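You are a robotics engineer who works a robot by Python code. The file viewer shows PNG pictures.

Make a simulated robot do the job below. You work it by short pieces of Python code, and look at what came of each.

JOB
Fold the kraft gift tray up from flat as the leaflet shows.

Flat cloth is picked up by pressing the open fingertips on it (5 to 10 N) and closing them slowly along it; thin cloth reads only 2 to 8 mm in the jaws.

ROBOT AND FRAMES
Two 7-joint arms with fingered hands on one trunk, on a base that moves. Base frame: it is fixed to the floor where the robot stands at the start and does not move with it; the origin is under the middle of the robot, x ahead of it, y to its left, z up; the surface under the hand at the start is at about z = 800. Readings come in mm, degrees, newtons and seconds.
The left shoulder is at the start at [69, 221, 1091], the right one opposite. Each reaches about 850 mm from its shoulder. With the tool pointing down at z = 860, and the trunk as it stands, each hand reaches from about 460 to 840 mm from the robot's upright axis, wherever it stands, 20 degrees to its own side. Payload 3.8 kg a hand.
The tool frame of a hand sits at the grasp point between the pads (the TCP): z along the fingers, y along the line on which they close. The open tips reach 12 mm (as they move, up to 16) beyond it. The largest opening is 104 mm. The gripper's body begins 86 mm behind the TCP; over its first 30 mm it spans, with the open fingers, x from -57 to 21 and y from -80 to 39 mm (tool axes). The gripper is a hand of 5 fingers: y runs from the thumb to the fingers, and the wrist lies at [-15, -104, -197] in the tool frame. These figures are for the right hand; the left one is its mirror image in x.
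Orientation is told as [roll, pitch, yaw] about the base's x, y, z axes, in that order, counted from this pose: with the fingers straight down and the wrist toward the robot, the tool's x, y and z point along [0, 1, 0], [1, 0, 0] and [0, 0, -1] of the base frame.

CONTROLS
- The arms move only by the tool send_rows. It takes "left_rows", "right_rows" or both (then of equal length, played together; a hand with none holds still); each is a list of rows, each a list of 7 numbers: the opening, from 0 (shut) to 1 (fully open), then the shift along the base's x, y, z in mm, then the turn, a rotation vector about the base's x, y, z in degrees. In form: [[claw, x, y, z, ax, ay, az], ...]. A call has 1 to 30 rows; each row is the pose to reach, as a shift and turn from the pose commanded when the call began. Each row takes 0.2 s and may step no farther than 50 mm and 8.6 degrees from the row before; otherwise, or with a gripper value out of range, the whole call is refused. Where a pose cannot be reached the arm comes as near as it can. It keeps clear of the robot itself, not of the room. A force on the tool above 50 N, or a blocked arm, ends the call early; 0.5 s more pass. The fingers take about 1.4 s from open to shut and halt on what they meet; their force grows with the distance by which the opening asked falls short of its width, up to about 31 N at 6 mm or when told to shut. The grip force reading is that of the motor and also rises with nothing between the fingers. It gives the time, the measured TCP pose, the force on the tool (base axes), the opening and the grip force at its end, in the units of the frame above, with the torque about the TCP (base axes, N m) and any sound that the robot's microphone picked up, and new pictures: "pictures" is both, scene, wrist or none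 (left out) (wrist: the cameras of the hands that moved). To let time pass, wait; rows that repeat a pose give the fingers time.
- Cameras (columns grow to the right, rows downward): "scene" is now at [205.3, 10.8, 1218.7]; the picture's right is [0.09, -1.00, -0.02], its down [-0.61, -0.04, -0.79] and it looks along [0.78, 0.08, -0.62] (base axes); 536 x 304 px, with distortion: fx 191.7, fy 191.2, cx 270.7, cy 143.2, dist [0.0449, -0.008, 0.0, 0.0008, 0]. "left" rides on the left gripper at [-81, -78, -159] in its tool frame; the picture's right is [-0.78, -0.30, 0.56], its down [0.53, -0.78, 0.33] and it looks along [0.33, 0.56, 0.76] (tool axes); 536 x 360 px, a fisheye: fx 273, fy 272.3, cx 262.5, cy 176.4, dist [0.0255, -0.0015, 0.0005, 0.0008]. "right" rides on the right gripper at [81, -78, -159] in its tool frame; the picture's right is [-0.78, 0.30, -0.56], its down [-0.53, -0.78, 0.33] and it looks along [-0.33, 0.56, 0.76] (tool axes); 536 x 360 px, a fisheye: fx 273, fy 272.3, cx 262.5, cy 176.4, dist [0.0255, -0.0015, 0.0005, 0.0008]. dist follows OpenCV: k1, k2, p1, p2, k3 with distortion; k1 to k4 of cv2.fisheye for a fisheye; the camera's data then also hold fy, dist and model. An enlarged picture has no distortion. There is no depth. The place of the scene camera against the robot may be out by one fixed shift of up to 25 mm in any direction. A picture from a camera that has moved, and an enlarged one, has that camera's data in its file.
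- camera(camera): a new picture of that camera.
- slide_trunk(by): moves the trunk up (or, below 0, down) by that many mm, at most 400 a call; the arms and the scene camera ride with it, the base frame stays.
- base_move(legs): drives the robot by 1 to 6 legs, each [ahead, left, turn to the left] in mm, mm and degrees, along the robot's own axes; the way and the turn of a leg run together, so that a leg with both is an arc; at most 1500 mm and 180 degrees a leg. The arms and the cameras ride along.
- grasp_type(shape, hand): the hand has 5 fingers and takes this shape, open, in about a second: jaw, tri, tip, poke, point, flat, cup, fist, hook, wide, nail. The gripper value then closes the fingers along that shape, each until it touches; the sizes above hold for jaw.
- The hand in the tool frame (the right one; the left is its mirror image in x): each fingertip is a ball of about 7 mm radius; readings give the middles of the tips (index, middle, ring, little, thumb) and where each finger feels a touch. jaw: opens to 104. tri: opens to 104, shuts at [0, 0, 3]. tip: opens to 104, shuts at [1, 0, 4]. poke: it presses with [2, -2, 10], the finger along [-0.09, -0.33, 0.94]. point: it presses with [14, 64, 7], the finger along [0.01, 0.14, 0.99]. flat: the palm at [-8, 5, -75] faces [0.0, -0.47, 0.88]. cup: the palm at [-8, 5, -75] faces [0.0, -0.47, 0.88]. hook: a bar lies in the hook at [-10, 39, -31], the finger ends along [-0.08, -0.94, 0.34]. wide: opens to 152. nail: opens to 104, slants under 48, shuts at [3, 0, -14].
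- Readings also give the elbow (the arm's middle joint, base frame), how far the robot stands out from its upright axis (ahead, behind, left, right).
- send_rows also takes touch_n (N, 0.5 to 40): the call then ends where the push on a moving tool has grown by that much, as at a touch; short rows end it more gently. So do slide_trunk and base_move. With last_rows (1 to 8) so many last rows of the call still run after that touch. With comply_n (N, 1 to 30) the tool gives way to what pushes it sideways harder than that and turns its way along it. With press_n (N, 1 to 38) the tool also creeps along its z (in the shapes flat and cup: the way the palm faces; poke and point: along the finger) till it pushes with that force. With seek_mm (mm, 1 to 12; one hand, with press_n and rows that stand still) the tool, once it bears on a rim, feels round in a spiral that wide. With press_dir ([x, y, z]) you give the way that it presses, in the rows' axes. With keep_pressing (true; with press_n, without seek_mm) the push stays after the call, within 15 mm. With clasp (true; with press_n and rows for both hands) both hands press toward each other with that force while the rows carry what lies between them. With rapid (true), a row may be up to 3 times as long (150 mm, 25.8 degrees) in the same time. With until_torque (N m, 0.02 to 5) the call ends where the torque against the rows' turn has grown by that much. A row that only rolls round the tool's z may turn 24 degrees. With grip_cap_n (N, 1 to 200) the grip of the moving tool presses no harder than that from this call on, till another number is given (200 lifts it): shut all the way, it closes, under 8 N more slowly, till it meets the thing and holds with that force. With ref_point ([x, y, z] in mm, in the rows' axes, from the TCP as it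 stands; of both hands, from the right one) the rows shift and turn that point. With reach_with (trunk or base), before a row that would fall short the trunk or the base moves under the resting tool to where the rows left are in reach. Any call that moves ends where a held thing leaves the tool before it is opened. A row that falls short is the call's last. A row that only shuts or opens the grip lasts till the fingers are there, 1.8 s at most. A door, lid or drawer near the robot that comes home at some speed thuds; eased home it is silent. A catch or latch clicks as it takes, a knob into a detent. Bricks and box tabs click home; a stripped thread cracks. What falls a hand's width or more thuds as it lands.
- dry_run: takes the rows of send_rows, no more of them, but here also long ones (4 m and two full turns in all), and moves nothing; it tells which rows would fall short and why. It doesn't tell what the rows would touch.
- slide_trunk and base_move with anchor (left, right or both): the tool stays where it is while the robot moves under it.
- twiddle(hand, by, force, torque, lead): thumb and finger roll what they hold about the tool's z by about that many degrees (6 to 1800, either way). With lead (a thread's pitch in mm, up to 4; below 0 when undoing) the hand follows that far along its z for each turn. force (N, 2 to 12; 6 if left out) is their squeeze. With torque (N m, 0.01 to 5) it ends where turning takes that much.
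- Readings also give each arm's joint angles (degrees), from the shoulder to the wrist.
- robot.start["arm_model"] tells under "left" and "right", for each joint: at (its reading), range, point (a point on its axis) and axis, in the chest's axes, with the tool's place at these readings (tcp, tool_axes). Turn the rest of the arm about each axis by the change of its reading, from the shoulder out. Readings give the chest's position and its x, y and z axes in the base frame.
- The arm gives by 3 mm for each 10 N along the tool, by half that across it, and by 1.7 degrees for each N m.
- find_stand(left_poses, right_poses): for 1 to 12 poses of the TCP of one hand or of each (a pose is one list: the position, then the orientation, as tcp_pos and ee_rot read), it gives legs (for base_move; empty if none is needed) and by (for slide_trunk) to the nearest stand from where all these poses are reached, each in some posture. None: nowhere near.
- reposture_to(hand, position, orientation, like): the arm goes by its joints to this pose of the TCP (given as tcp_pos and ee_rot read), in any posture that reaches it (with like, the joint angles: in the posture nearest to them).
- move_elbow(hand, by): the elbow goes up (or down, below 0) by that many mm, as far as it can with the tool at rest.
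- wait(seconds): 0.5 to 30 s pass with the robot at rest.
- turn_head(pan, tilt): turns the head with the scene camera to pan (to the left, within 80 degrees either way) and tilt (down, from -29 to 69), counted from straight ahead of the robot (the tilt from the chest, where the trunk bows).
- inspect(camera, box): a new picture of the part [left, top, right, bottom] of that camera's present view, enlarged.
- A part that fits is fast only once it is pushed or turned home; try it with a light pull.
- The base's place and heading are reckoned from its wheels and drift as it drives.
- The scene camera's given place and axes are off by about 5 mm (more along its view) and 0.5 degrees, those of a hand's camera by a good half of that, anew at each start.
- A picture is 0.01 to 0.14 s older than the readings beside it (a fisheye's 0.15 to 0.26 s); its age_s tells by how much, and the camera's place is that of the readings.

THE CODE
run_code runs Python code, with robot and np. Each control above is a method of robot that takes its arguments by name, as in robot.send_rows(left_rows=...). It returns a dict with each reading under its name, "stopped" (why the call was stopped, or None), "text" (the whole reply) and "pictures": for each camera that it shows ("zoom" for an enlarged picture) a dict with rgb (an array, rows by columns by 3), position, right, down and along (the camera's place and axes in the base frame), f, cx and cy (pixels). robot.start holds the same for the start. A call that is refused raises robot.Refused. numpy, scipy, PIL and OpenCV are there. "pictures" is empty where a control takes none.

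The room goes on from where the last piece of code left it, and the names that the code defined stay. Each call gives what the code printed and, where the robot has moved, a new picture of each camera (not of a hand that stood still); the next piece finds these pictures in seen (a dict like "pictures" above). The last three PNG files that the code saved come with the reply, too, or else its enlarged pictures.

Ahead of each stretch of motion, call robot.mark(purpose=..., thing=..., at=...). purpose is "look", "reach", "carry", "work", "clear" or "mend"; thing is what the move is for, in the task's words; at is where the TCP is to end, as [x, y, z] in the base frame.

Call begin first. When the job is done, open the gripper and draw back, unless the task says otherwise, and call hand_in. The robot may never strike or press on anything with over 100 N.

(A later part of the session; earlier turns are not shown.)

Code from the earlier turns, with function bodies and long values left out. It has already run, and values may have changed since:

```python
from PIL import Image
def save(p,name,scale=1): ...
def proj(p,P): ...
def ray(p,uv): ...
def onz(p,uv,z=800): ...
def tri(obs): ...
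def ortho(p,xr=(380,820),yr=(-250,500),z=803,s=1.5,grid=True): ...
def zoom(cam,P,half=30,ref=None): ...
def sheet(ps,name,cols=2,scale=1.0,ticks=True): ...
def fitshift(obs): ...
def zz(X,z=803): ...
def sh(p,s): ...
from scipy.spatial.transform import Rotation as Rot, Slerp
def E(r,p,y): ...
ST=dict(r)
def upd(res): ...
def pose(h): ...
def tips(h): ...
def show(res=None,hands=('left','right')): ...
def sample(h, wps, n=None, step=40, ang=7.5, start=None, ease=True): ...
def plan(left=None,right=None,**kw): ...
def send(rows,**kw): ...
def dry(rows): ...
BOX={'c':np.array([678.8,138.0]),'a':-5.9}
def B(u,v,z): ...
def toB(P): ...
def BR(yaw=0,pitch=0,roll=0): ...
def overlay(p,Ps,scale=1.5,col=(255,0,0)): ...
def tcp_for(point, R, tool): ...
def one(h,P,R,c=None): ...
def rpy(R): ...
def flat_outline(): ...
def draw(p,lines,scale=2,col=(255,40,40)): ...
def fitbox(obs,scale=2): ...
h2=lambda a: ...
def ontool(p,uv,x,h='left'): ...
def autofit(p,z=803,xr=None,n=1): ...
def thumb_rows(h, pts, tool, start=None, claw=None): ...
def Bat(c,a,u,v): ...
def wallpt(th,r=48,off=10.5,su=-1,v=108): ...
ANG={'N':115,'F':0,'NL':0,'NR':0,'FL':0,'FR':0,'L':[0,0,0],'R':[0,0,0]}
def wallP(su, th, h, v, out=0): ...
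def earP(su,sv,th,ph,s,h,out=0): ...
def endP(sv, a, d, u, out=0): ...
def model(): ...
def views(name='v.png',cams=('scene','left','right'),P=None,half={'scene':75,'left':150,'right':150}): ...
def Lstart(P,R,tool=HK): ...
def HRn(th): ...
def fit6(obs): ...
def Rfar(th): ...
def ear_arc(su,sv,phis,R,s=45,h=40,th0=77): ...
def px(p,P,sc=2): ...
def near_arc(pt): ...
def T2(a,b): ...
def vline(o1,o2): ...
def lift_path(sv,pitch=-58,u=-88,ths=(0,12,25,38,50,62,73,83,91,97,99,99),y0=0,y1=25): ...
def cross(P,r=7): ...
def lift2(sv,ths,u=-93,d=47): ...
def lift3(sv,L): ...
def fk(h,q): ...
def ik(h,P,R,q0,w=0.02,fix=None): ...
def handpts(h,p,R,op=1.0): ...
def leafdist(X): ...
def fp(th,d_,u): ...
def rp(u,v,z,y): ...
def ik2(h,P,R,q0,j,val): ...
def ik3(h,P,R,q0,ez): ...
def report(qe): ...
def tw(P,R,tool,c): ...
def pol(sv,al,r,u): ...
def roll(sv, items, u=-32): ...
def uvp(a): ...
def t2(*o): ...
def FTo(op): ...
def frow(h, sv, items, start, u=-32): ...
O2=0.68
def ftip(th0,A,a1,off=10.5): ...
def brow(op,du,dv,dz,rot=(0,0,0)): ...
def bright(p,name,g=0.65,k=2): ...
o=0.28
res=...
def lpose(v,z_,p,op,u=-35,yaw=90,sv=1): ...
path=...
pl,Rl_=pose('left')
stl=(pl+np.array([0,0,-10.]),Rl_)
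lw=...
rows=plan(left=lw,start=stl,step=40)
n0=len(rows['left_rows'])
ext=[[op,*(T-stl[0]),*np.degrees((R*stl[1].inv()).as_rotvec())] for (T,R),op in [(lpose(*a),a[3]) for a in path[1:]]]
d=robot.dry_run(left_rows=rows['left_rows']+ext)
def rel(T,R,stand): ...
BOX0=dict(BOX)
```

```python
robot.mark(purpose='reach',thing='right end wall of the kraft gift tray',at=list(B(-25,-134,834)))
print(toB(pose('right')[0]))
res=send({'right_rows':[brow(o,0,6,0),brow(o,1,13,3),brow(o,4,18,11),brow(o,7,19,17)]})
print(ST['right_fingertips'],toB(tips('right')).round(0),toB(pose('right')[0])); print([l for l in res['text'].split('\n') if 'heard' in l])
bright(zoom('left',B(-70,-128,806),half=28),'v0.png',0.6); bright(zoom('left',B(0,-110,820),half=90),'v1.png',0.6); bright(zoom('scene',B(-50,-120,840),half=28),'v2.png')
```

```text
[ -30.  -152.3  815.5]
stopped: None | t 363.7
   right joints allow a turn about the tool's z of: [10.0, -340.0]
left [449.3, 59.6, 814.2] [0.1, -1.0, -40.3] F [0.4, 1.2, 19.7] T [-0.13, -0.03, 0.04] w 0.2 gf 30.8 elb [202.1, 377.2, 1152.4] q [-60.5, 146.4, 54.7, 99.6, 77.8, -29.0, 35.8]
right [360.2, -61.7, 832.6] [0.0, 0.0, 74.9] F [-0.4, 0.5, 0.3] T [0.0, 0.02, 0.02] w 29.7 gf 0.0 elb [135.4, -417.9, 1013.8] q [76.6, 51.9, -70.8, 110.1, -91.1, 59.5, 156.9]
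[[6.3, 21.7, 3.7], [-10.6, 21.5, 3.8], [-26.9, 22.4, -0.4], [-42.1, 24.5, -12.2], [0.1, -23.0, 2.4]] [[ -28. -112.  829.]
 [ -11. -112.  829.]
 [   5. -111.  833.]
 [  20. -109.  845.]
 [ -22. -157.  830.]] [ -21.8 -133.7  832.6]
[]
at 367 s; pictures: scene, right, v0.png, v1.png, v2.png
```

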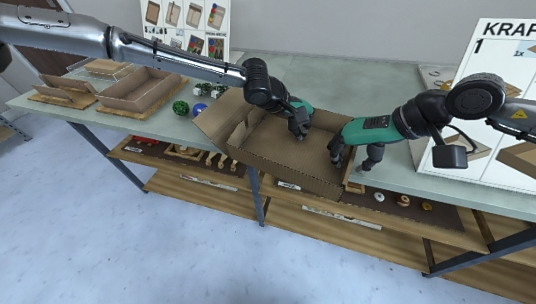

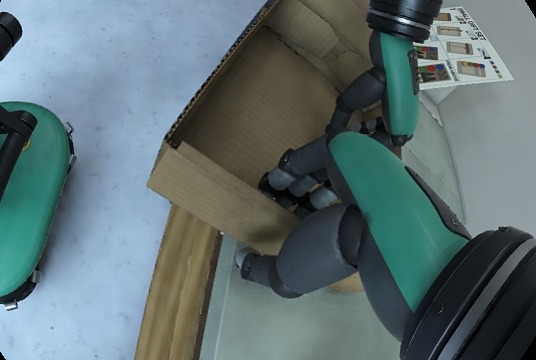

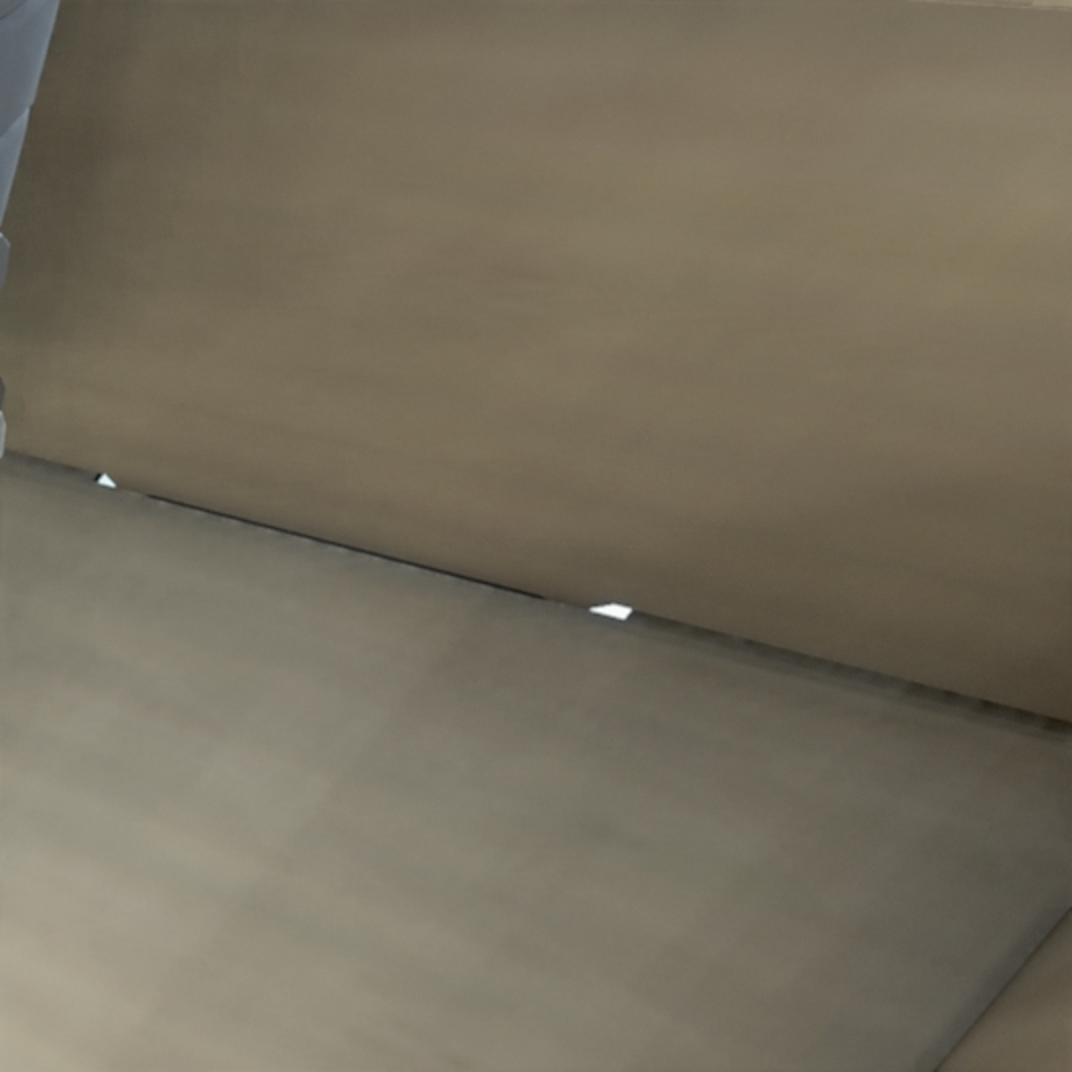

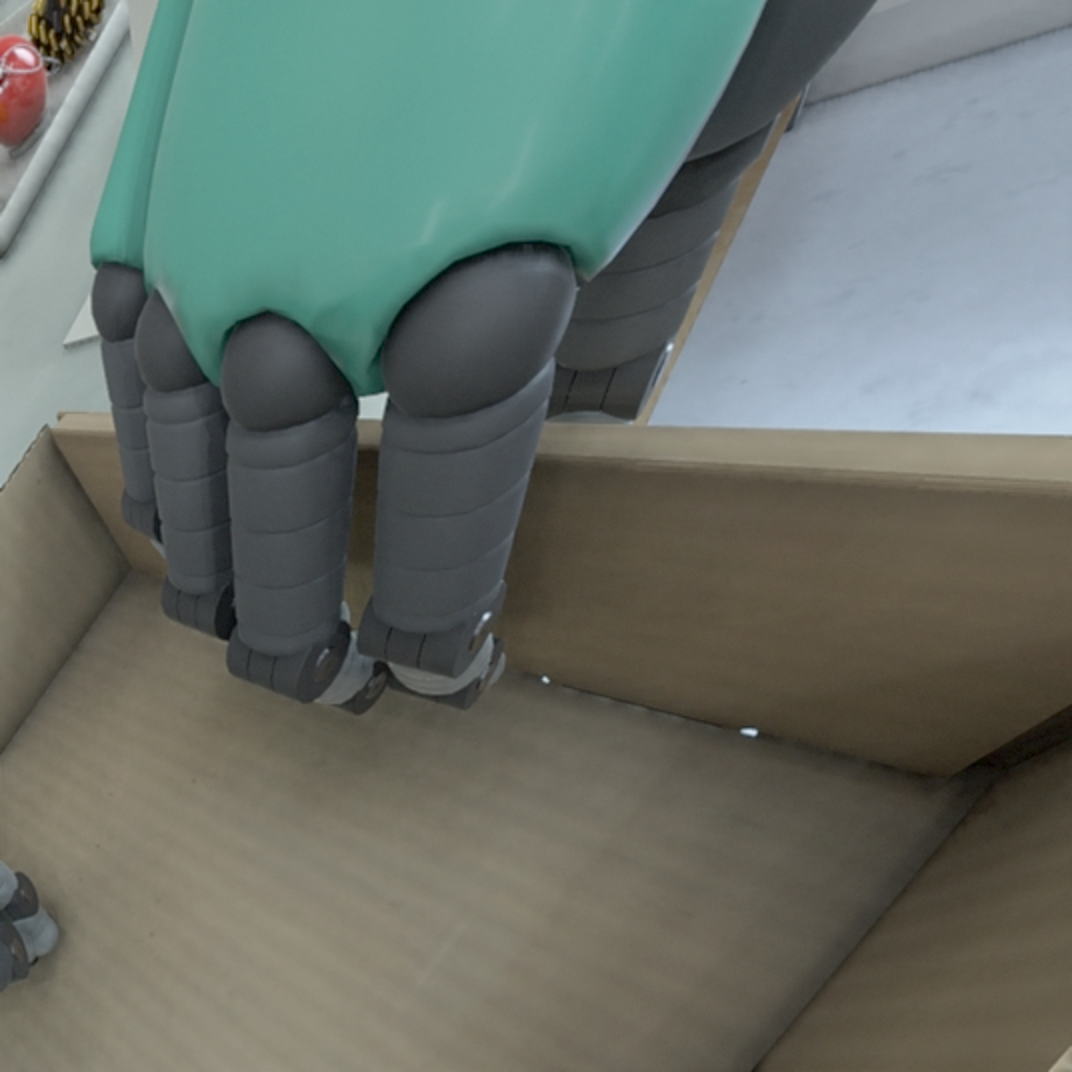

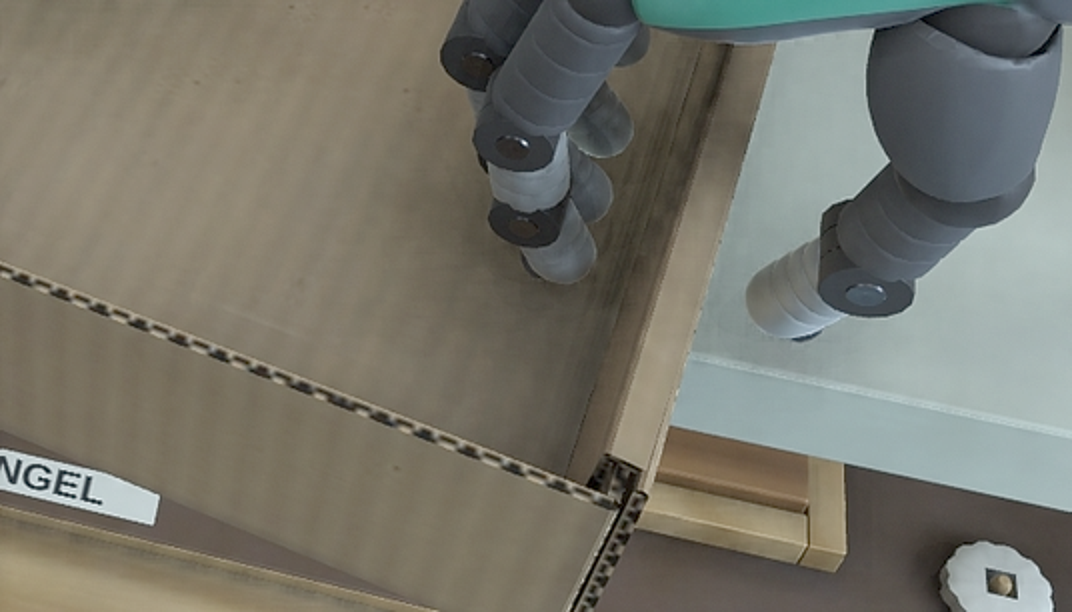

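```python
pl,Rl_=pose('left'); ql=np.array(ST['left_joint angles']); x0,y0,_=ST['robot x, y, heading']; DX=95
def sim_rep(h,qs,qe,off=np.zeros(3),n=11,pr=True):
    p0=fk(h,qs)[0]; p1=fk(h,qe)[0]; dev=0; low=1e9
    for t in np.linspace(0,1,n):
        p,Q,J=fk(h,qs+(qe-qs)*t); H=handpts(h,p,Q,0.1)+off; e=(p1-p0)/np.linalg.norm(p1-p0); a=np.clip((p-p0)@e,0,np.linalg.norm(p1-p0)); dev=max(dev,np.linalg.norm(p-p0-a*e)); low=min(low,H[:,2].min())
        if pr: print('    ',(p+off).round(0),'lowest',H[H[:,2].argmin()].round(0),'maxx',H[:,0].max().round(0),'elbow',(J[3]+off).round(0))
    return round(dev),round(low)
BOX.update(c=np.array([485.,55]),a=-5); Tn,Rn=lpose(258,930,-30,0.25,u=-20); BOX.update(BOX0); Tn_rel=Tn-np.array([DX,0,0])
for S,Rs in ((B(10,70,950),BR(-35,0)),(B(-20,110,970),BR(-40,-10))):
    qs,e=ik('left',S,Rs,ql)
    for ez in (980,1060):
        qe,e2=ik3('left',Tn_rel,Rn,np.array([60,55,-35,70,-50,95,95.]),ez); print(S.round(0),qs.round(0),round(e,1),'->',Tn.round(0),qe.round(0),round(e2,1))
        print('  ',sim_rep('left',qs,qe,np.array([DX,0,0]),n=9))
```

```text
[444. 127. 950.] [-55. 130.  70. 100. 106. -49.  -3.] 0.0 -> [489. 333. 923.] [ 59.  51. -23.  64. -58. 106.  99.] 0.0
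     [539. 127. 950.] lowest [542. 114. 946.] maxx 593.0 elbow [ 242.  440. 1164.]
     [ 651.  264. 1058.] lowest [ 643.  270. 1051.] maxx 673.0 elbow [ 189.  474. 1182.]
     [ 672.  396. 1175.] lowest [ 667.  401. 1165.] maxx 684.0 elbow [ 137.  502. 1175.]
     [ 635.  487. 1242.] lowest [ 454.  433. 1193.] maxx 643.0 elbow [  95.  520. 1146.]
     [ 589.  523. 1237.] lowest [ 412.  498. 1159.] maxx 596.0 elbow [  74.  528. 1102.]
     [ 559.  508. 1173.] lowest [ 380.  530. 1099.] maxx 569.0 elbow [  76.  525. 1053.]
     [ 541.  452. 1079.] lowest [ 369.  535. 1039.] maxx 559.0 elbow [ 103.  512. 1010.]
     [519. 382. 987.] lowest [520. 389. 976.] maxx 550.0 elbow [148. 489. 984.]
     [489. 333. 923.] lowest [490. 342. 915.] maxx 545.0 elbow [203. 456. 980.]
   (383, 915)
[444. 127. 950.] [-55. 130.  70. 100. 106. -49.  -3.] 0.0 -> [489. 333. 923.] [ 88.  64. -77.  64. -29.  94.  85.] 0.0
     [539. 127. 950.] lowest [542. 114. 946.] maxx 593.0 elbow [ 242.  440. 1164.]
     [ 642.  274. 1030.] lowest [ 633.  281. 1025.] maxx 664.0 elbow [ 189.  471. 1192.]
     [ 667.  418. 1120.] lowest [ 660.  422. 1111.] maxx 680.0 elbow [ 134.  496. 1192.]
     [ 642.  518. 1168.] lowest [ 462.  444. 1157.] maxx 652.0 elbow [  92.  515. 1168.]
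     [ 610.  553. 1158.] lowest [ 425.  502. 1121.] maxx 619.0 elbow [  71.  526. 1129.]
     [ 589.  523. 1107.] lowest [ 399.  520. 1066.] maxx 602.0 elbow [  76.  528. 1087.]
     [ 571.  446. 1038.] lowest [ 389.  512. 1016.] maxx 591.0 elbow [ 104.  521. 1055.]
     [537. 365. 971.] lowest [537. 371. 961.] maxx 569.0 elbow [ 147.  507. 1045.]
     [489. 333. 923.] lowest [490. 342. 915.] maxx 545.0 elbow [ 193.  487. 1060.]
   (344, 915)
[425. 173. 970.] [-57. 115.  75. 107. 114. -46. -20.] 0.0 -> [489. 333. 923.] [ 59.  51. -23.  64. -58. 106.  99.] 0.0
     [520. 173. 970.] lowest [514. 183. 966.] maxx 567.0 elbow [ 188.  488. 1136.]
     [ 621.  307. 1057.] lowest [ 614.  313. 1049.] maxx 643.0 elbow [ 143.  507. 1144.]
     [ 642.  431. 1157.] lowest [ 638.  435. 1146.] maxx 654.0 elbow [ 104.  520. 1131.]
     [ 613.  507. 1218.] lowest [ 436.  449. 1160.] maxx 620.0 elbow [  76.  528. 1103.]
     [ 576.  526. 1218.] lowest [ 406.  496. 1127.] maxx 581.0 elbow [  66.  528. 1064.]
     [ 553.  494. 1165.] lowest [ 383.  517. 1073.] maxx 562.0 elbow [  77.  520. 1025.]
     [ 539.  432. 1079.] lowest [ 376.  520. 1021.] maxx 556.0 elbow [107. 506. 993.]
     [519. 367. 989.] lowest [521. 373. 979.] maxx 549.0 elbow [152. 484. 976.]
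     [489. 333. 923.] lowest [490. 342. 915.] maxx 545.0 elbow [203. 456. 980.]
   (364, 915)
[425. 173. 970.] [-57. 115.  75. 107. 114. -46. -20.] 0.0 -> [489. 333. 923.] [ 88.  64. -77.  64. -29.  94.  85.] 0.0
     [520. 173. 970.] lowest [514. 183. 966.] maxx 567.0 elbow [ 188.  488. 1136.]
     [ 613.  304. 1026.] lowest [ 605.  311. 1019.] maxx 635.0 elbow [ 146.  504. 1151.]
     [ 643.  428. 1093.] lowest [ 636.  433. 1084.] maxx 656.0 elbow [ 108.  517. 1145.]
     [ 632.  507. 1134.] lowest [ 449.  442. 1119.] maxx 642.0 elbow [  82.  525. 1122.]
     [ 612.  525. 1134.] lowest [ 429.  481. 1087.] maxx 621.0 elbow [  74.  528. 1091.]
     [ 597.  484. 1098.] lowest [ 411.  491. 1042.] maxx 609.0 elbow [  86.  525. 1060.]
     [ 576.  409. 1041.] lowest [ 402.  486. 1003.] maxx 596.0 elbow [ 115.  516. 1041.]
     [538. 343. 975.] lowest [539. 349. 965.] maxx 571.0 elbow [ 154.  503. 1040.]
     [489. 333. 923.] lowest [490. 342. 915.] maxx 545.0 elbow [ 193.  487. 1060.]
   (311, 915)
at 367 s; pictures: none, as the robot has not moved
```

```python
stl=(pl+np.array([0,0,-10.]),Rl_)
lw=[(pl+np.array([0,0,-10.]),Rl_,0),(pl+np.array([0,0,8.]),Rl_,0),(B(22,30,875),BR(-30,-4),0),(B(-15,90,940),BR(-38,-14),0.1),(B(-60,140,965),BR(-45,-25),0.25)]
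L_=sample('left',lw,start=stl,step=32); n=len(L_)+3
L_=[[0,0,0,0,0,0,0]]*3+L_
R_=[[0.14,0,0,0,0,0,0]]+[[0,0,0,0,0,0,0]]*(n-1)
d=robot.dry_run(left_rows=L_); print(n,d['text'])
if 'every row is in reach' in d['text']:
    robot.mark(purpose='reach',thing='right end wall of the kraft gift tray',at=list(pose('right')[0]))
    res=send({'left_rows':L_,'right_rows':R_},grip_cap_n=12)
    print(ST['right_fingertips'],toB(tips('right')).round(0)); print([l for l in res['text'].split('\n') if 'heard' in l])
    V_=views()
```

```text
12 every row is in reach
left fingertips at the last pose, as now bent (base frame): [[388.0, 207.0, 961.0], [401.0, 216.0, 961.0], [418.0, 224.0, 965.0], [430.0, 236.0, 977.0], [394.0, 212.0, 964.0]]
stopped: None | t 373.7
   right_touch: [[6.3, 5.0, 3.3], [-10.3, 3.9, 3.8], [-26.8, 2.1, 1.1], [-42.3, 0.7, -12.0], [0.3, -5.1, 2.5]]
   left joints allow a turn about the tool's z of: [150.0, -20.0]
   right joints allow a turn about the tool's z of: [10.0, -340.0]
left [391.9, 213.9, 963.1] [0.2, -23.9, -60.1] F [0.7, 0.6, -0.2] T [0.01, 0.01, 0.03] w 25.8 gf 0.0 elb [20.4, 519.9, 1112.7] q [-51.5, 99.4, 62.9, 113.1, 136.2, -38.0, -50.8]
right [360.1, -61.4, 832.7] [0.1, 0.1, 75.0] F [-0.6, 0.3, 0.6] T [0.0, 0.01, 0.03] w 5.9 gf 11.8 elb [135.0, -419.8, 1016.7] q [76.8, 52.1, -71.2, 110.4, -91.0, 59.3, 156.9]
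[[6.0, 8.7, 3.9], [-10.7, 9.3, 3.0], [-27.5, 7.7, 1.5], [-42.5, 6.3, -12.4], [0.6, -9.7, 3.3]] [[ -28. -125.  829.]
 [ -11. -124.  830.]
 [   5. -126.  831.]
 [  21. -127.  845.]
 [ -23. -143.  829.]]
[]
at 374 s; pictures: scene, right, left, v0.png, v1.png, v2.png
```

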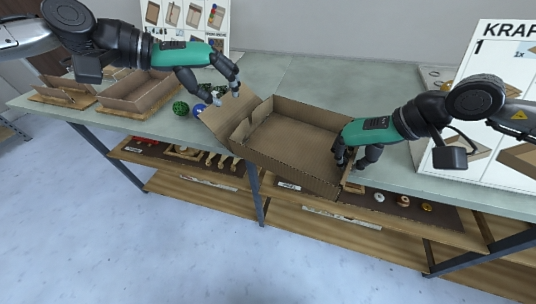

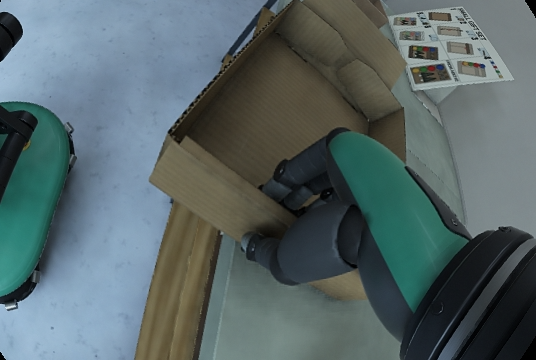

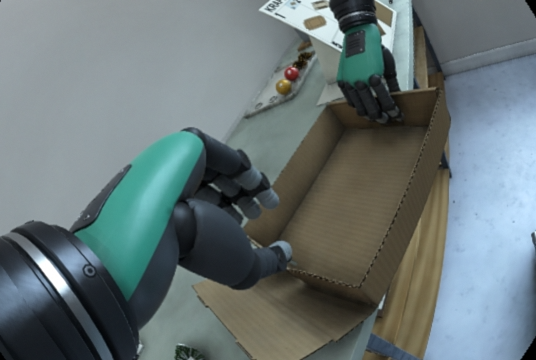

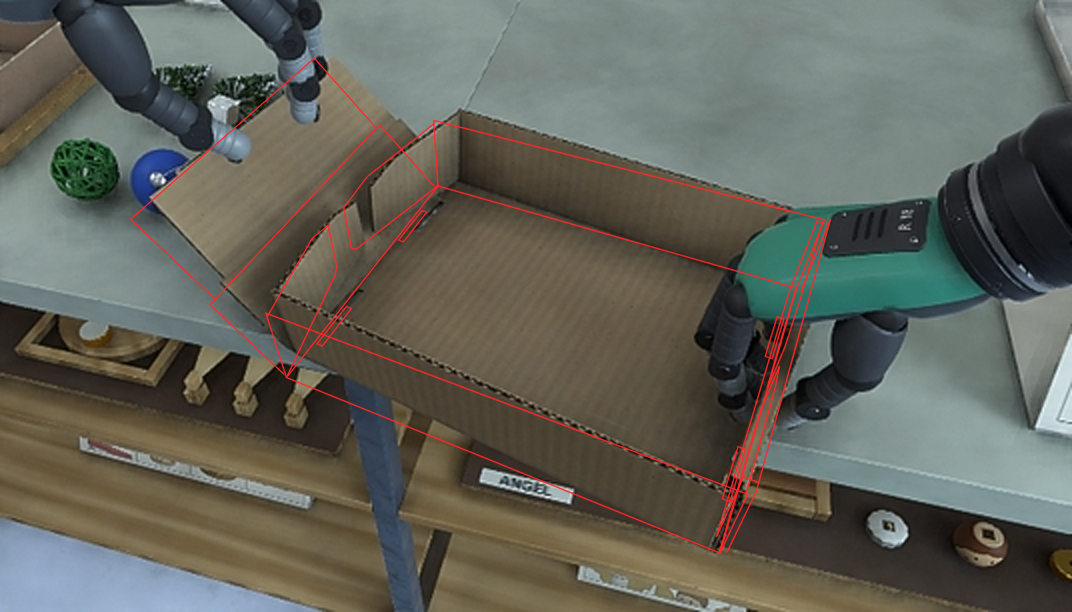

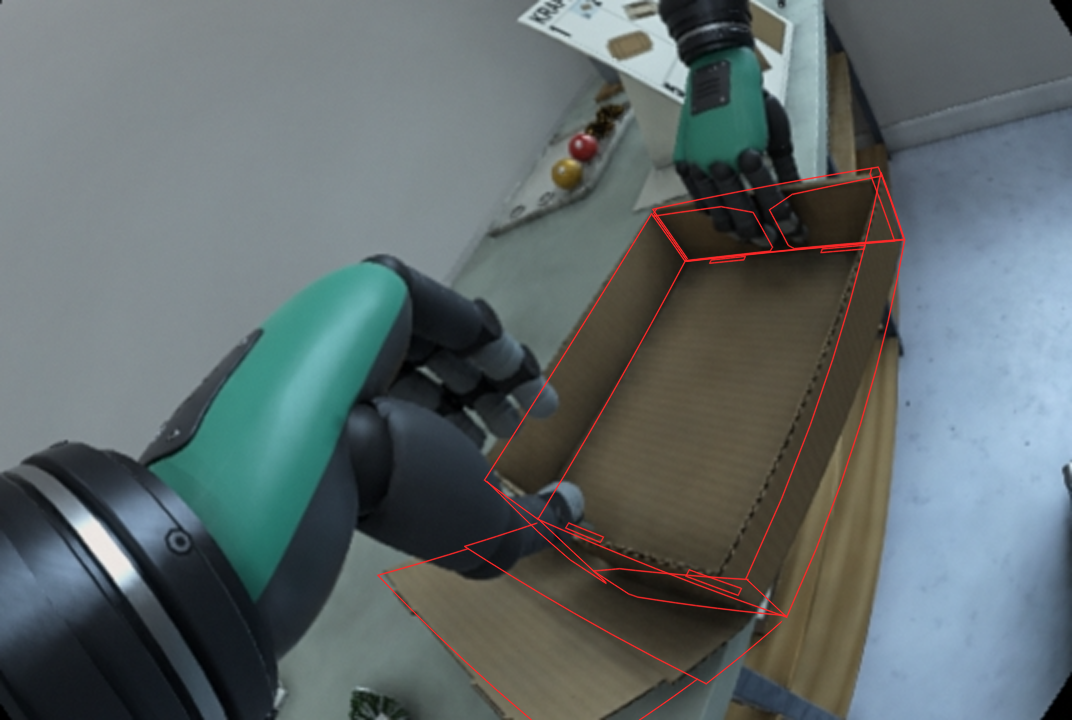

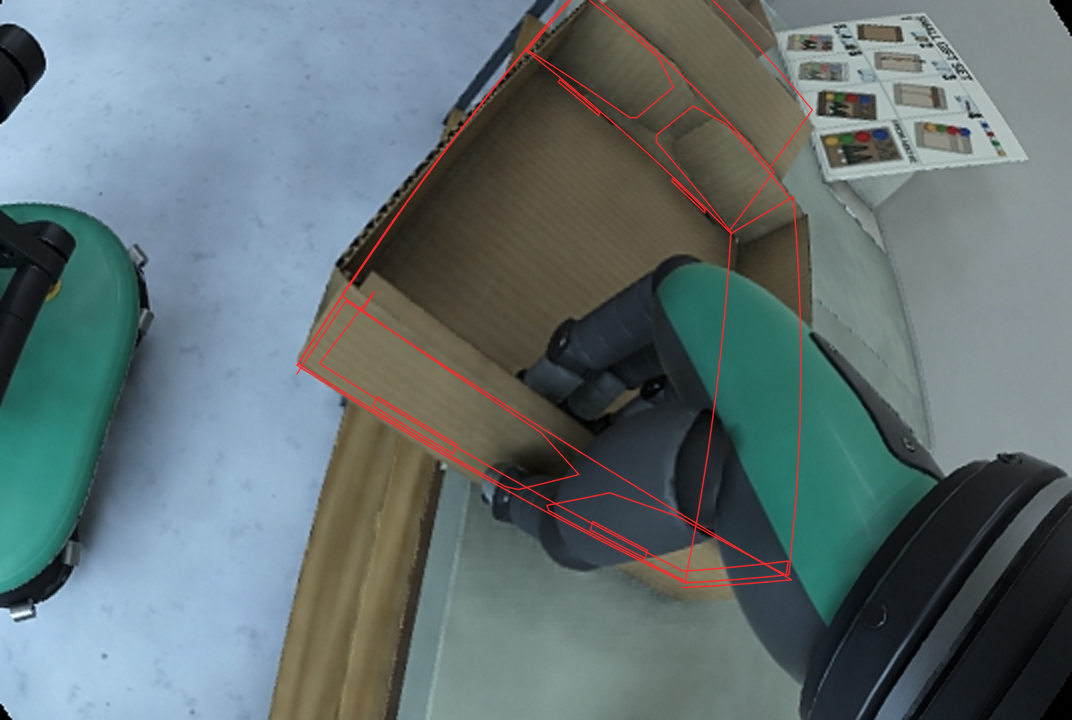

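```python
robot.mark(purpose='carry',thing='kraft gift tray',at=[455,-61,833])
res=upd(robot.base_move(legs=[[95,0,0]])); show(res); print(ST['robot x, y, heading'])
BOX.update(c=np.array([519.,60]),a=-19.0)
V_=views()
```

```text
stopped: None | t 375.3
   right_touch: [[7.7, 5.1, 3.9], [-9.7, 3.0, 4.3], [-26.4, 2.2, 1.2], -, [0.3, -4.0, 3.0]]
left [485.7, 215.1, 964.4] [0.2, -24.1, -60.0] F [-0.2, 0.5, 0.3] T [0.03, -0.05, -0.01] w 25.8 gf 0.0 elb [117.3, 519.8, 1112.2] q [-51.5, 99.4, 62.9, 113.1, 136.2, -38.0, -50.8]
right [454.3, -60.3, 833.4] [0.0, 0.1, 75.1] F [-0.9, -0.4, -0.7] T [0.01, -0.01, 0.03] w 5.5 gf 11.8 elb [235.5, -423.1, 1016.4] q [76.7, 52.1, -71.2, 110.4, -91.1, 59.3, 157.0]
[-25.0, 10.8, 0.2]
at 375 s; pictures: scene, right, left, v0.png, v1.png, v2.png
```

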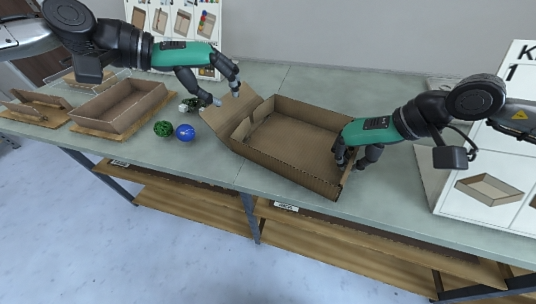

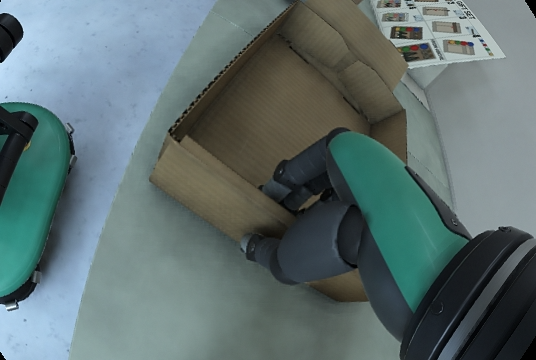

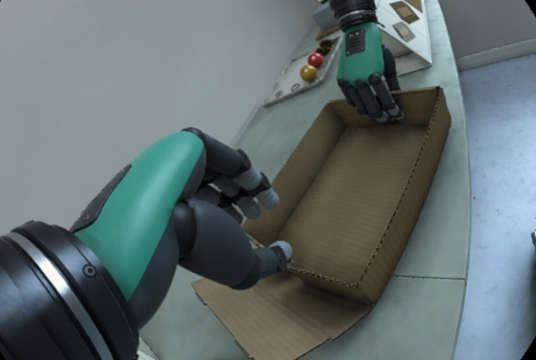

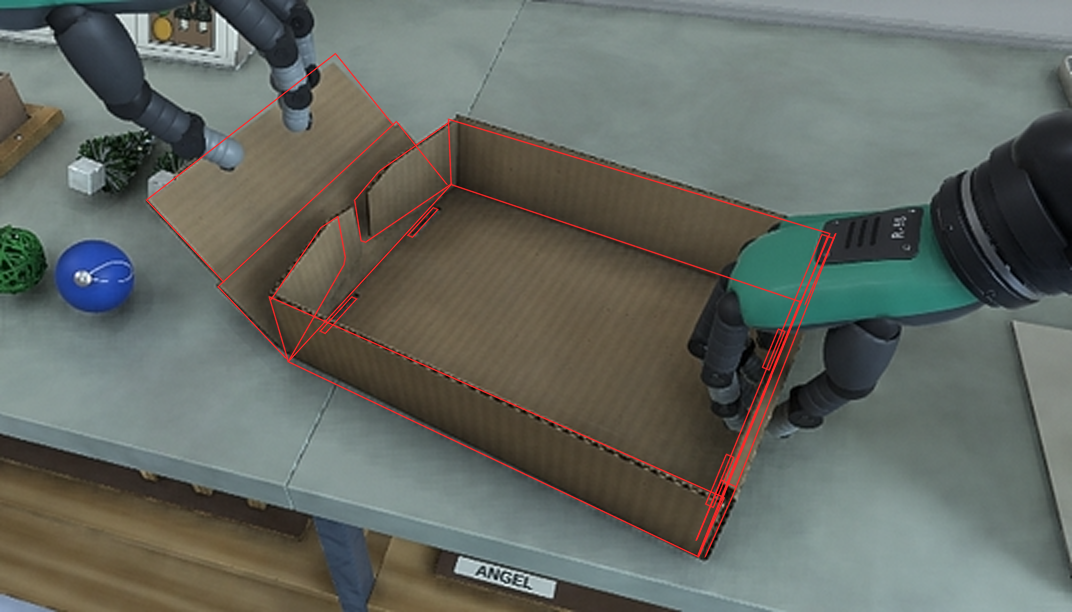

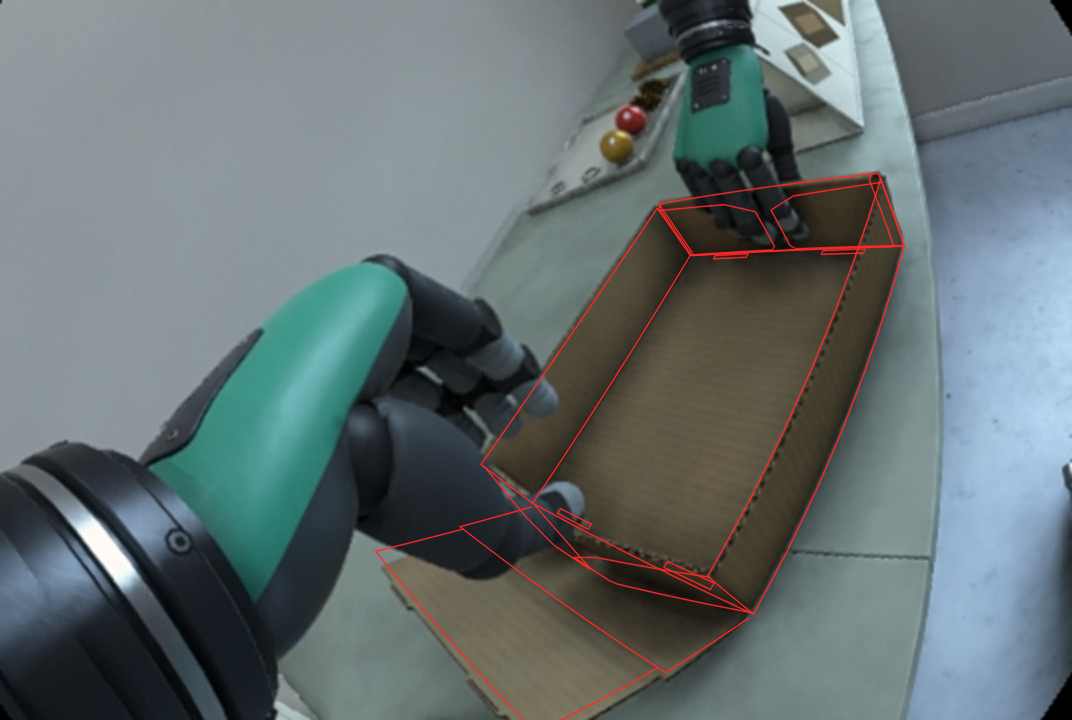

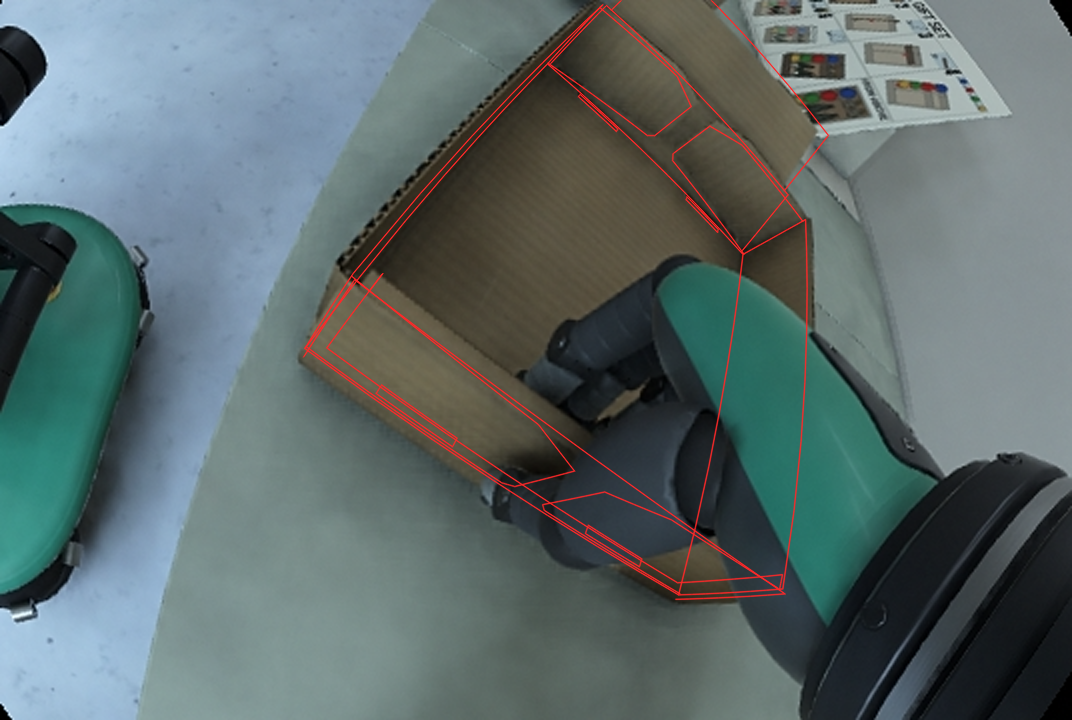

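```python
sc,lf,rt=V_['scene'],V_['left'],V_['right']
print('NL top',t2((sc,(275,291)),(lf,(719,573))),'FL top',t2((sc,(457,116)),(rt,(807,215))),'NR top',t2((sc,(728,492)),(rt,(337,265)),(lf,(874,180))))
print('tip near',t2((sc,(150,198)),(lf,(540,735))))
pr_,Rr_=pose('right'); c0=np.array([517.,62]); a0=-17.5; dA=12
Q=Rot.from_euler('z',dA,degrees=True); shift=np.array([-2,4,0.])
c1=(Q.apply(np.r_[c0,0]-np.r_[pr_[:2],0])+np.r_[pr_[:2],0]+shift)[:2]; BOX1=dict(c=c1,a=a0+dA); print(BOX1)
keep=dict(BOX); BOX.update(BOX1)
pl,Rl_=pose('left'); ql=np.array(ST['left_joint angles'])
path=[(240,900,-33,0.25),(222,885,-35,0.25),(170,915,-35,0.5),(110,916,-27,O2),(86,890,-27,O2),(91,856,-15,O2),(100,836,0,O2)]
lw=[(*lpose(215,975,-27,0.25,u=-15,yaw=72),0.25),(*lpose(258,935,-30,0.25,u=-10,yaw=86),0.25)]
rows=plan(left=lw,step=35)
ext=[[a[3],*(T-pl),*np.degrees((R*Rl_.inv()).as_rotvec())] for a in path for T,R in [lpose(*a,u=-10)]]
print(len(rows['left_rows']),robot.dry_run(left_rows=rows['left_rows']+ext)['text'])
T,R=lpose(258,935,-30,0.25,u=-10,yaw=86)
for ez in (900,960,1020):
    qe,e2=ik3('left',T,R,np.array([50,55,-25,70,128,-100,-85.]),ez); print(qe.round(0),round(e2,1),sim_rep('left',ql,qe,pr=(ez==960)))
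BOX.update(keep)
```

```text
NL top (array([-105.6,  132.3,  865.7]), array([4.1, 4.1])) FL top (array([ 96.6, 124.1, 872.1]), array([1.6, 1.6])) NR top (array([-104. , -136.2,  864.7]), array([2.1, 5.4, 4.2]))
tip near (array([-96.1, 230.2, 893.7]), array([2.1, 2.1]))
{'c': array([488.2,  76.4]), 'a': -5.5}
6 left hand would fall short: row 6, 7, 8, 9, 10, 11 (row 6: joint 1, 5 at its end (1 is at the shoulder); short by 22.0 mm and 5.0 degrees; another posture of the arm reaches the last pose; with reach_with the robot looks for a place from which the rows are in reach)
left fingertips at the last pose, as now bent (base frame): [[486.0, 200.0, 836.0], [504.0, 198.0, 836.0], [519.0, 196.0, 840.0], [534.0, 192.0, 852.0], [496.0, 240.0, 837.0]]
[  56.   39.    0.   62.  102. -115.  -77.] 7.5 (140, 902)
     [486. 216. 964.] lowest [481. 225. 957.] maxx 525.0 elbow [ 115.  520. 1112.]
     [498. 297. 980.] lowest [492. 306. 973.] maxx 534.0 elbow [  86.  526. 1104.]
     [496. 369. 989.] lowest [490. 378. 982.] maxx 530.0 elbow [  64.  529. 1087.]
     [485. 426. 987.] lowest [478. 435. 981.] maxx 518.0 elbow [  51.  528. 1062.]
     [472. 465. 974.] lowest [465. 473. 968.] maxx 505.0 elbow [  48.  524. 1033.]
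     [463. 483. 955.] lowest [457. 492. 948.] maxx 497.0 elbow [  57.  516. 1003.]
     [461. 482. 933.] lowest [456. 490. 926.] maxx 497.0 elbow [ 76. 505. 977.]
     [467. 464. 916.] lowest [462. 472. 909.] maxx 506.0 elbow [106. 490. 957.]
     [479. 432. 908.] lowest [475. 441. 900.] maxx 520.0 elbow [143. 472. 947.]
     [492. 394. 912.] lowest [490. 403. 904.] maxx 538.0 elbow [184. 451. 948.]
     [503. 353. 928.] lowest [504. 363. 920.] maxx 554.0 elbow [226. 427. 963.]
[  59.   41.   -4.   58.  105. -115.  -79.] 0.4 (139, 900)
[  71.   58.  -44.   58.  134. -101.  -87.] 0.0 (81, 899)
at 375 s; pictures: scene
```

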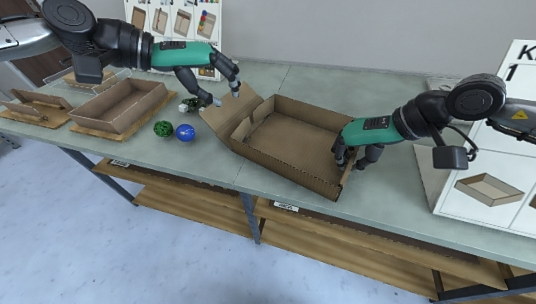

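```python
rr=[[0,*(shift*f+np.array([0,0,-1.0*f])),0,0,dA*f] for f in (0.12,0.38,0.68,0.92,1,1)]
robot.mark(purpose='carry',thing='kraft gift tray',at=list(pr_+shift))
res=send({'right_rows':rr})
BOX.update(BOX1)
pr2,Rr2=pose('right'); b=toB(pr2); print(b)
Rh_=Rot.from_euler('xyz',[0,4,84.5],degrees=True)
seq=[(0.2,b[1],b[2],0),(0.4,b[1],b[2],0),(0.6,b[1]+3,b[2]-2,.3),(0.78,b[1]+7,b[2]-6,.6),(0.88,-123,824,.9),(0.88,-122,821.5,1),(0.88,-122,820.5,1)]
rows=[[op,*(B(b[0],v,z_)-pr2),*(f*np.degrees((Rh_*Rr2.inv()).as_rotvec()))] for op,v,z_,f in seq]
d=robot.dry_run(right_rows=rows); print(d['text'])
if 'every row is in reach' in d['text']:
    robot.mark(purpose='reach',thing='floor of the kraft gift tray',at=list(B(b[0],-122,820)))
    res=send({'right_rows':rows}); print(toB(tips('right')).round(0))
    V_=views()
```

```text
stopped: None | t 376.5
   right_touch: [[6.7, 6.7, 4.2], [-9.1, 1.5, 2.7], -, -, [0.5, -5.7, 2.9]]
   right joints allow a turn about the tool's z of: [20.0, -320.0]
left [487.3, 216.8, 964.1] [0.3, -24.0, -59.9] F [0.1, 0.1, -0.1] T [0.01, 0.02, 0.0] w 25.8 gf 0.1 elb [117.3, 519.8, 1112.2] q [-51.5, 99.4, 62.9, 113.1, 136.2, -38.0, -50.8]
right [453.2, -56.0, 832.0] [-0.2, 0.0, 86.8] F [0.1, -0.6, 3.1] T [0.03, 0.0, -0.07] w 5.5 gf 11.7 elb [245.1, -410.2, 1009.9] q [76.8, 48.8, -70.3, 105.5, -83.9, 64.0, 142.3]
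[ -22.2 -135.1  832. ]
every row is in reach
right fingertips at the last pose, as now bent (base frame): [[449.0, -33.0, 815.0], [466.0, -38.0, 816.0], [482.0, -42.0, 819.0], [497.0, -40.0, 832.0], [452.0, -55.0, 817.0]]
stopped: None | t 379.8
   right joints allow a turn about the tool's z of: [20.0, -330.0]
left [487.5, 216.9, 964.0] [0.2, -24.0, -59.9] F [0.1, 0.5, 0.5] T [0.02, -0.02, -0.02] w 25.8 gf 0.1 elb [117.3, 519.8, 1112.2] q [-51.5, 99.4, 62.9, 113.1, 136.2, -38.0, -50.8]
right [455.9, -41.8, 819.5] [0.0, 4.1, 84.7] F [0.1, -0.2, 0.8] T [0.04, 0.01, -0.01] w 93.2 gf 0.1 elb [256.4, -394.7, 1010.7] q [78.3, 45.1, -73.1, 104.6, -89.6, 65.1, 148.8]
[[ -26.  -67.  811.]
 [ -10.  -69.  812.]
 [   6.  -68.  816.]
 [  21.  -69.  831.]
 [ -21. -175.  821.]]
at 380 s; pictures: scene, right, v0.png, v1.png, v2.png
```

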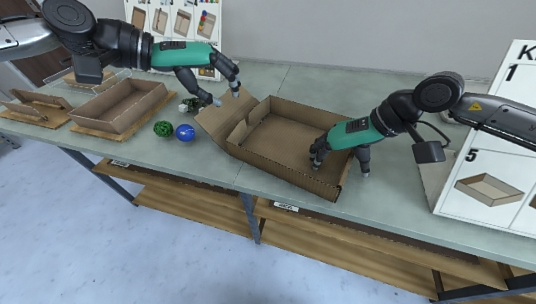

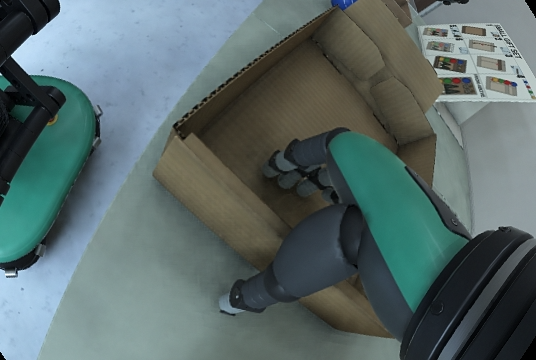

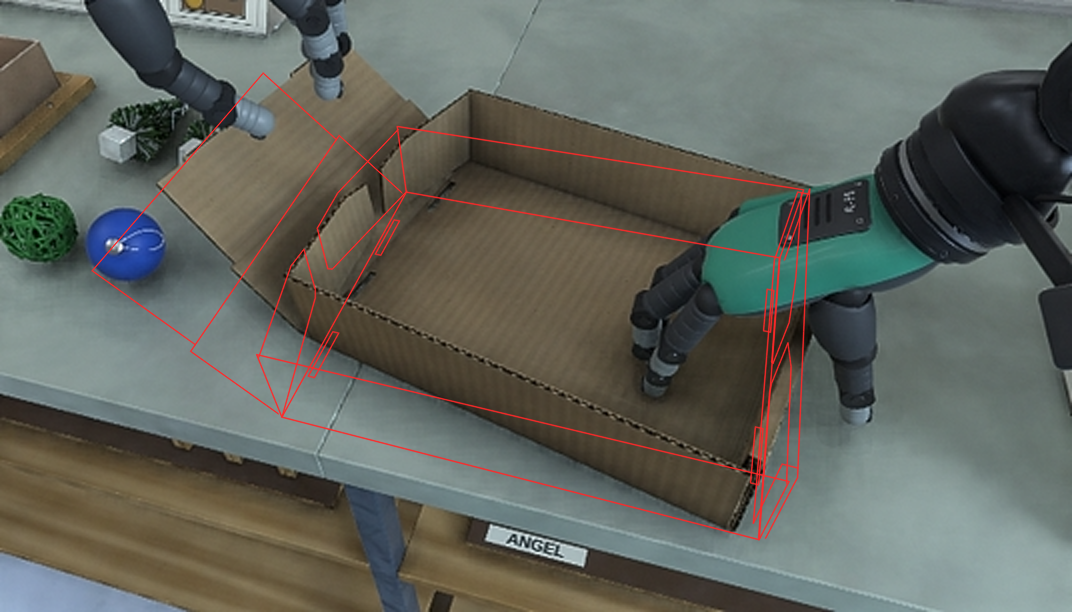

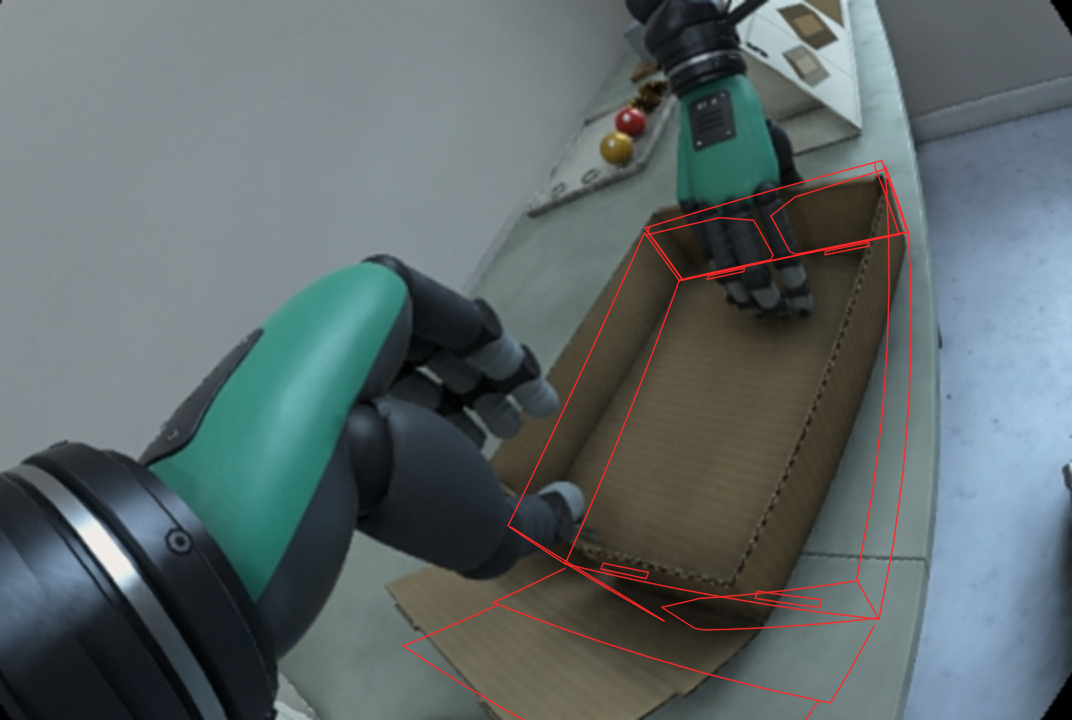

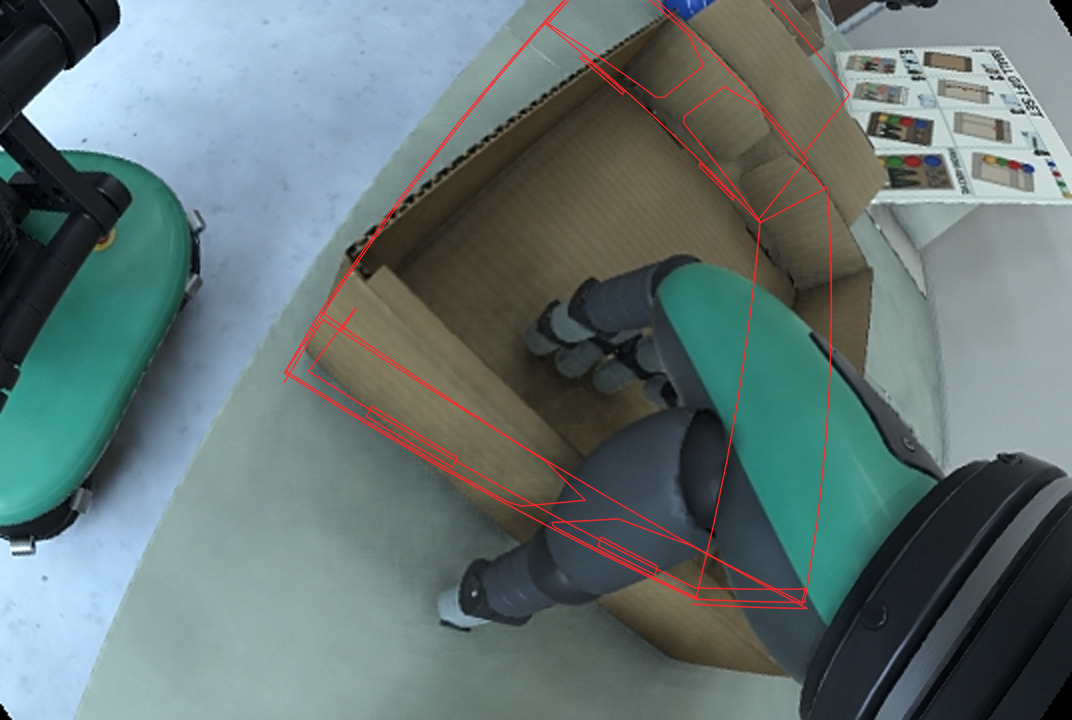

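```python
sc,lf,rt=V_['scene'],V_['left'],V_['right']
fitbox([(sc,(471,160),(104.5,135.5,803)),(sc,(471,91),(106,135.5,864)),(sc,(289,275),(-106,135.5,864)),(sc,(733,530),(-107.5,-140,800)),(sc,(454,183),(73,131.6,803)),(sc,(374,273),(-36.5,131.6,803)),(rt,(795,291),(104.5,135.5,803)),(lf,(733,583),(-106,135.5,864))])
ANG.update(N=90,F=90,NL=90,FL=90,NR=90,FR=90)
for i,c_ in enumerate(('scene','left')): Image.fromarray(draw(V_[c_],model(),2)).save(f'v{i}.png')
print(toB(tips('right')).round(0),toB(tips('left')).round(0))
```

```text
{'c': array([514.1,  63.8]), 'a': np.float64(-16.89676115167747)} [[3.4, 2.5], [0.9, 4.0], [-2.9, -0.7], [-4.8, -2.0], [1.4, 0.8], [-1.7, -0.8], [1.9, -3.6], [1.8, -0.3]]
[[ -41.  -67.  811.]
 [ -25.  -65.  812.]
 [  -9.  -61.  816.]
 [   5.  -59.  831.]
 [ -15. -171.  821.]] [[-59. 121. 968.]
 [-48. 134. 968.]
 [-38. 145. 973.]
 [-29. 159. 984.]
 [-83. 151. 952.]]
at 380 s; pictures: v0.png, v1.png
```

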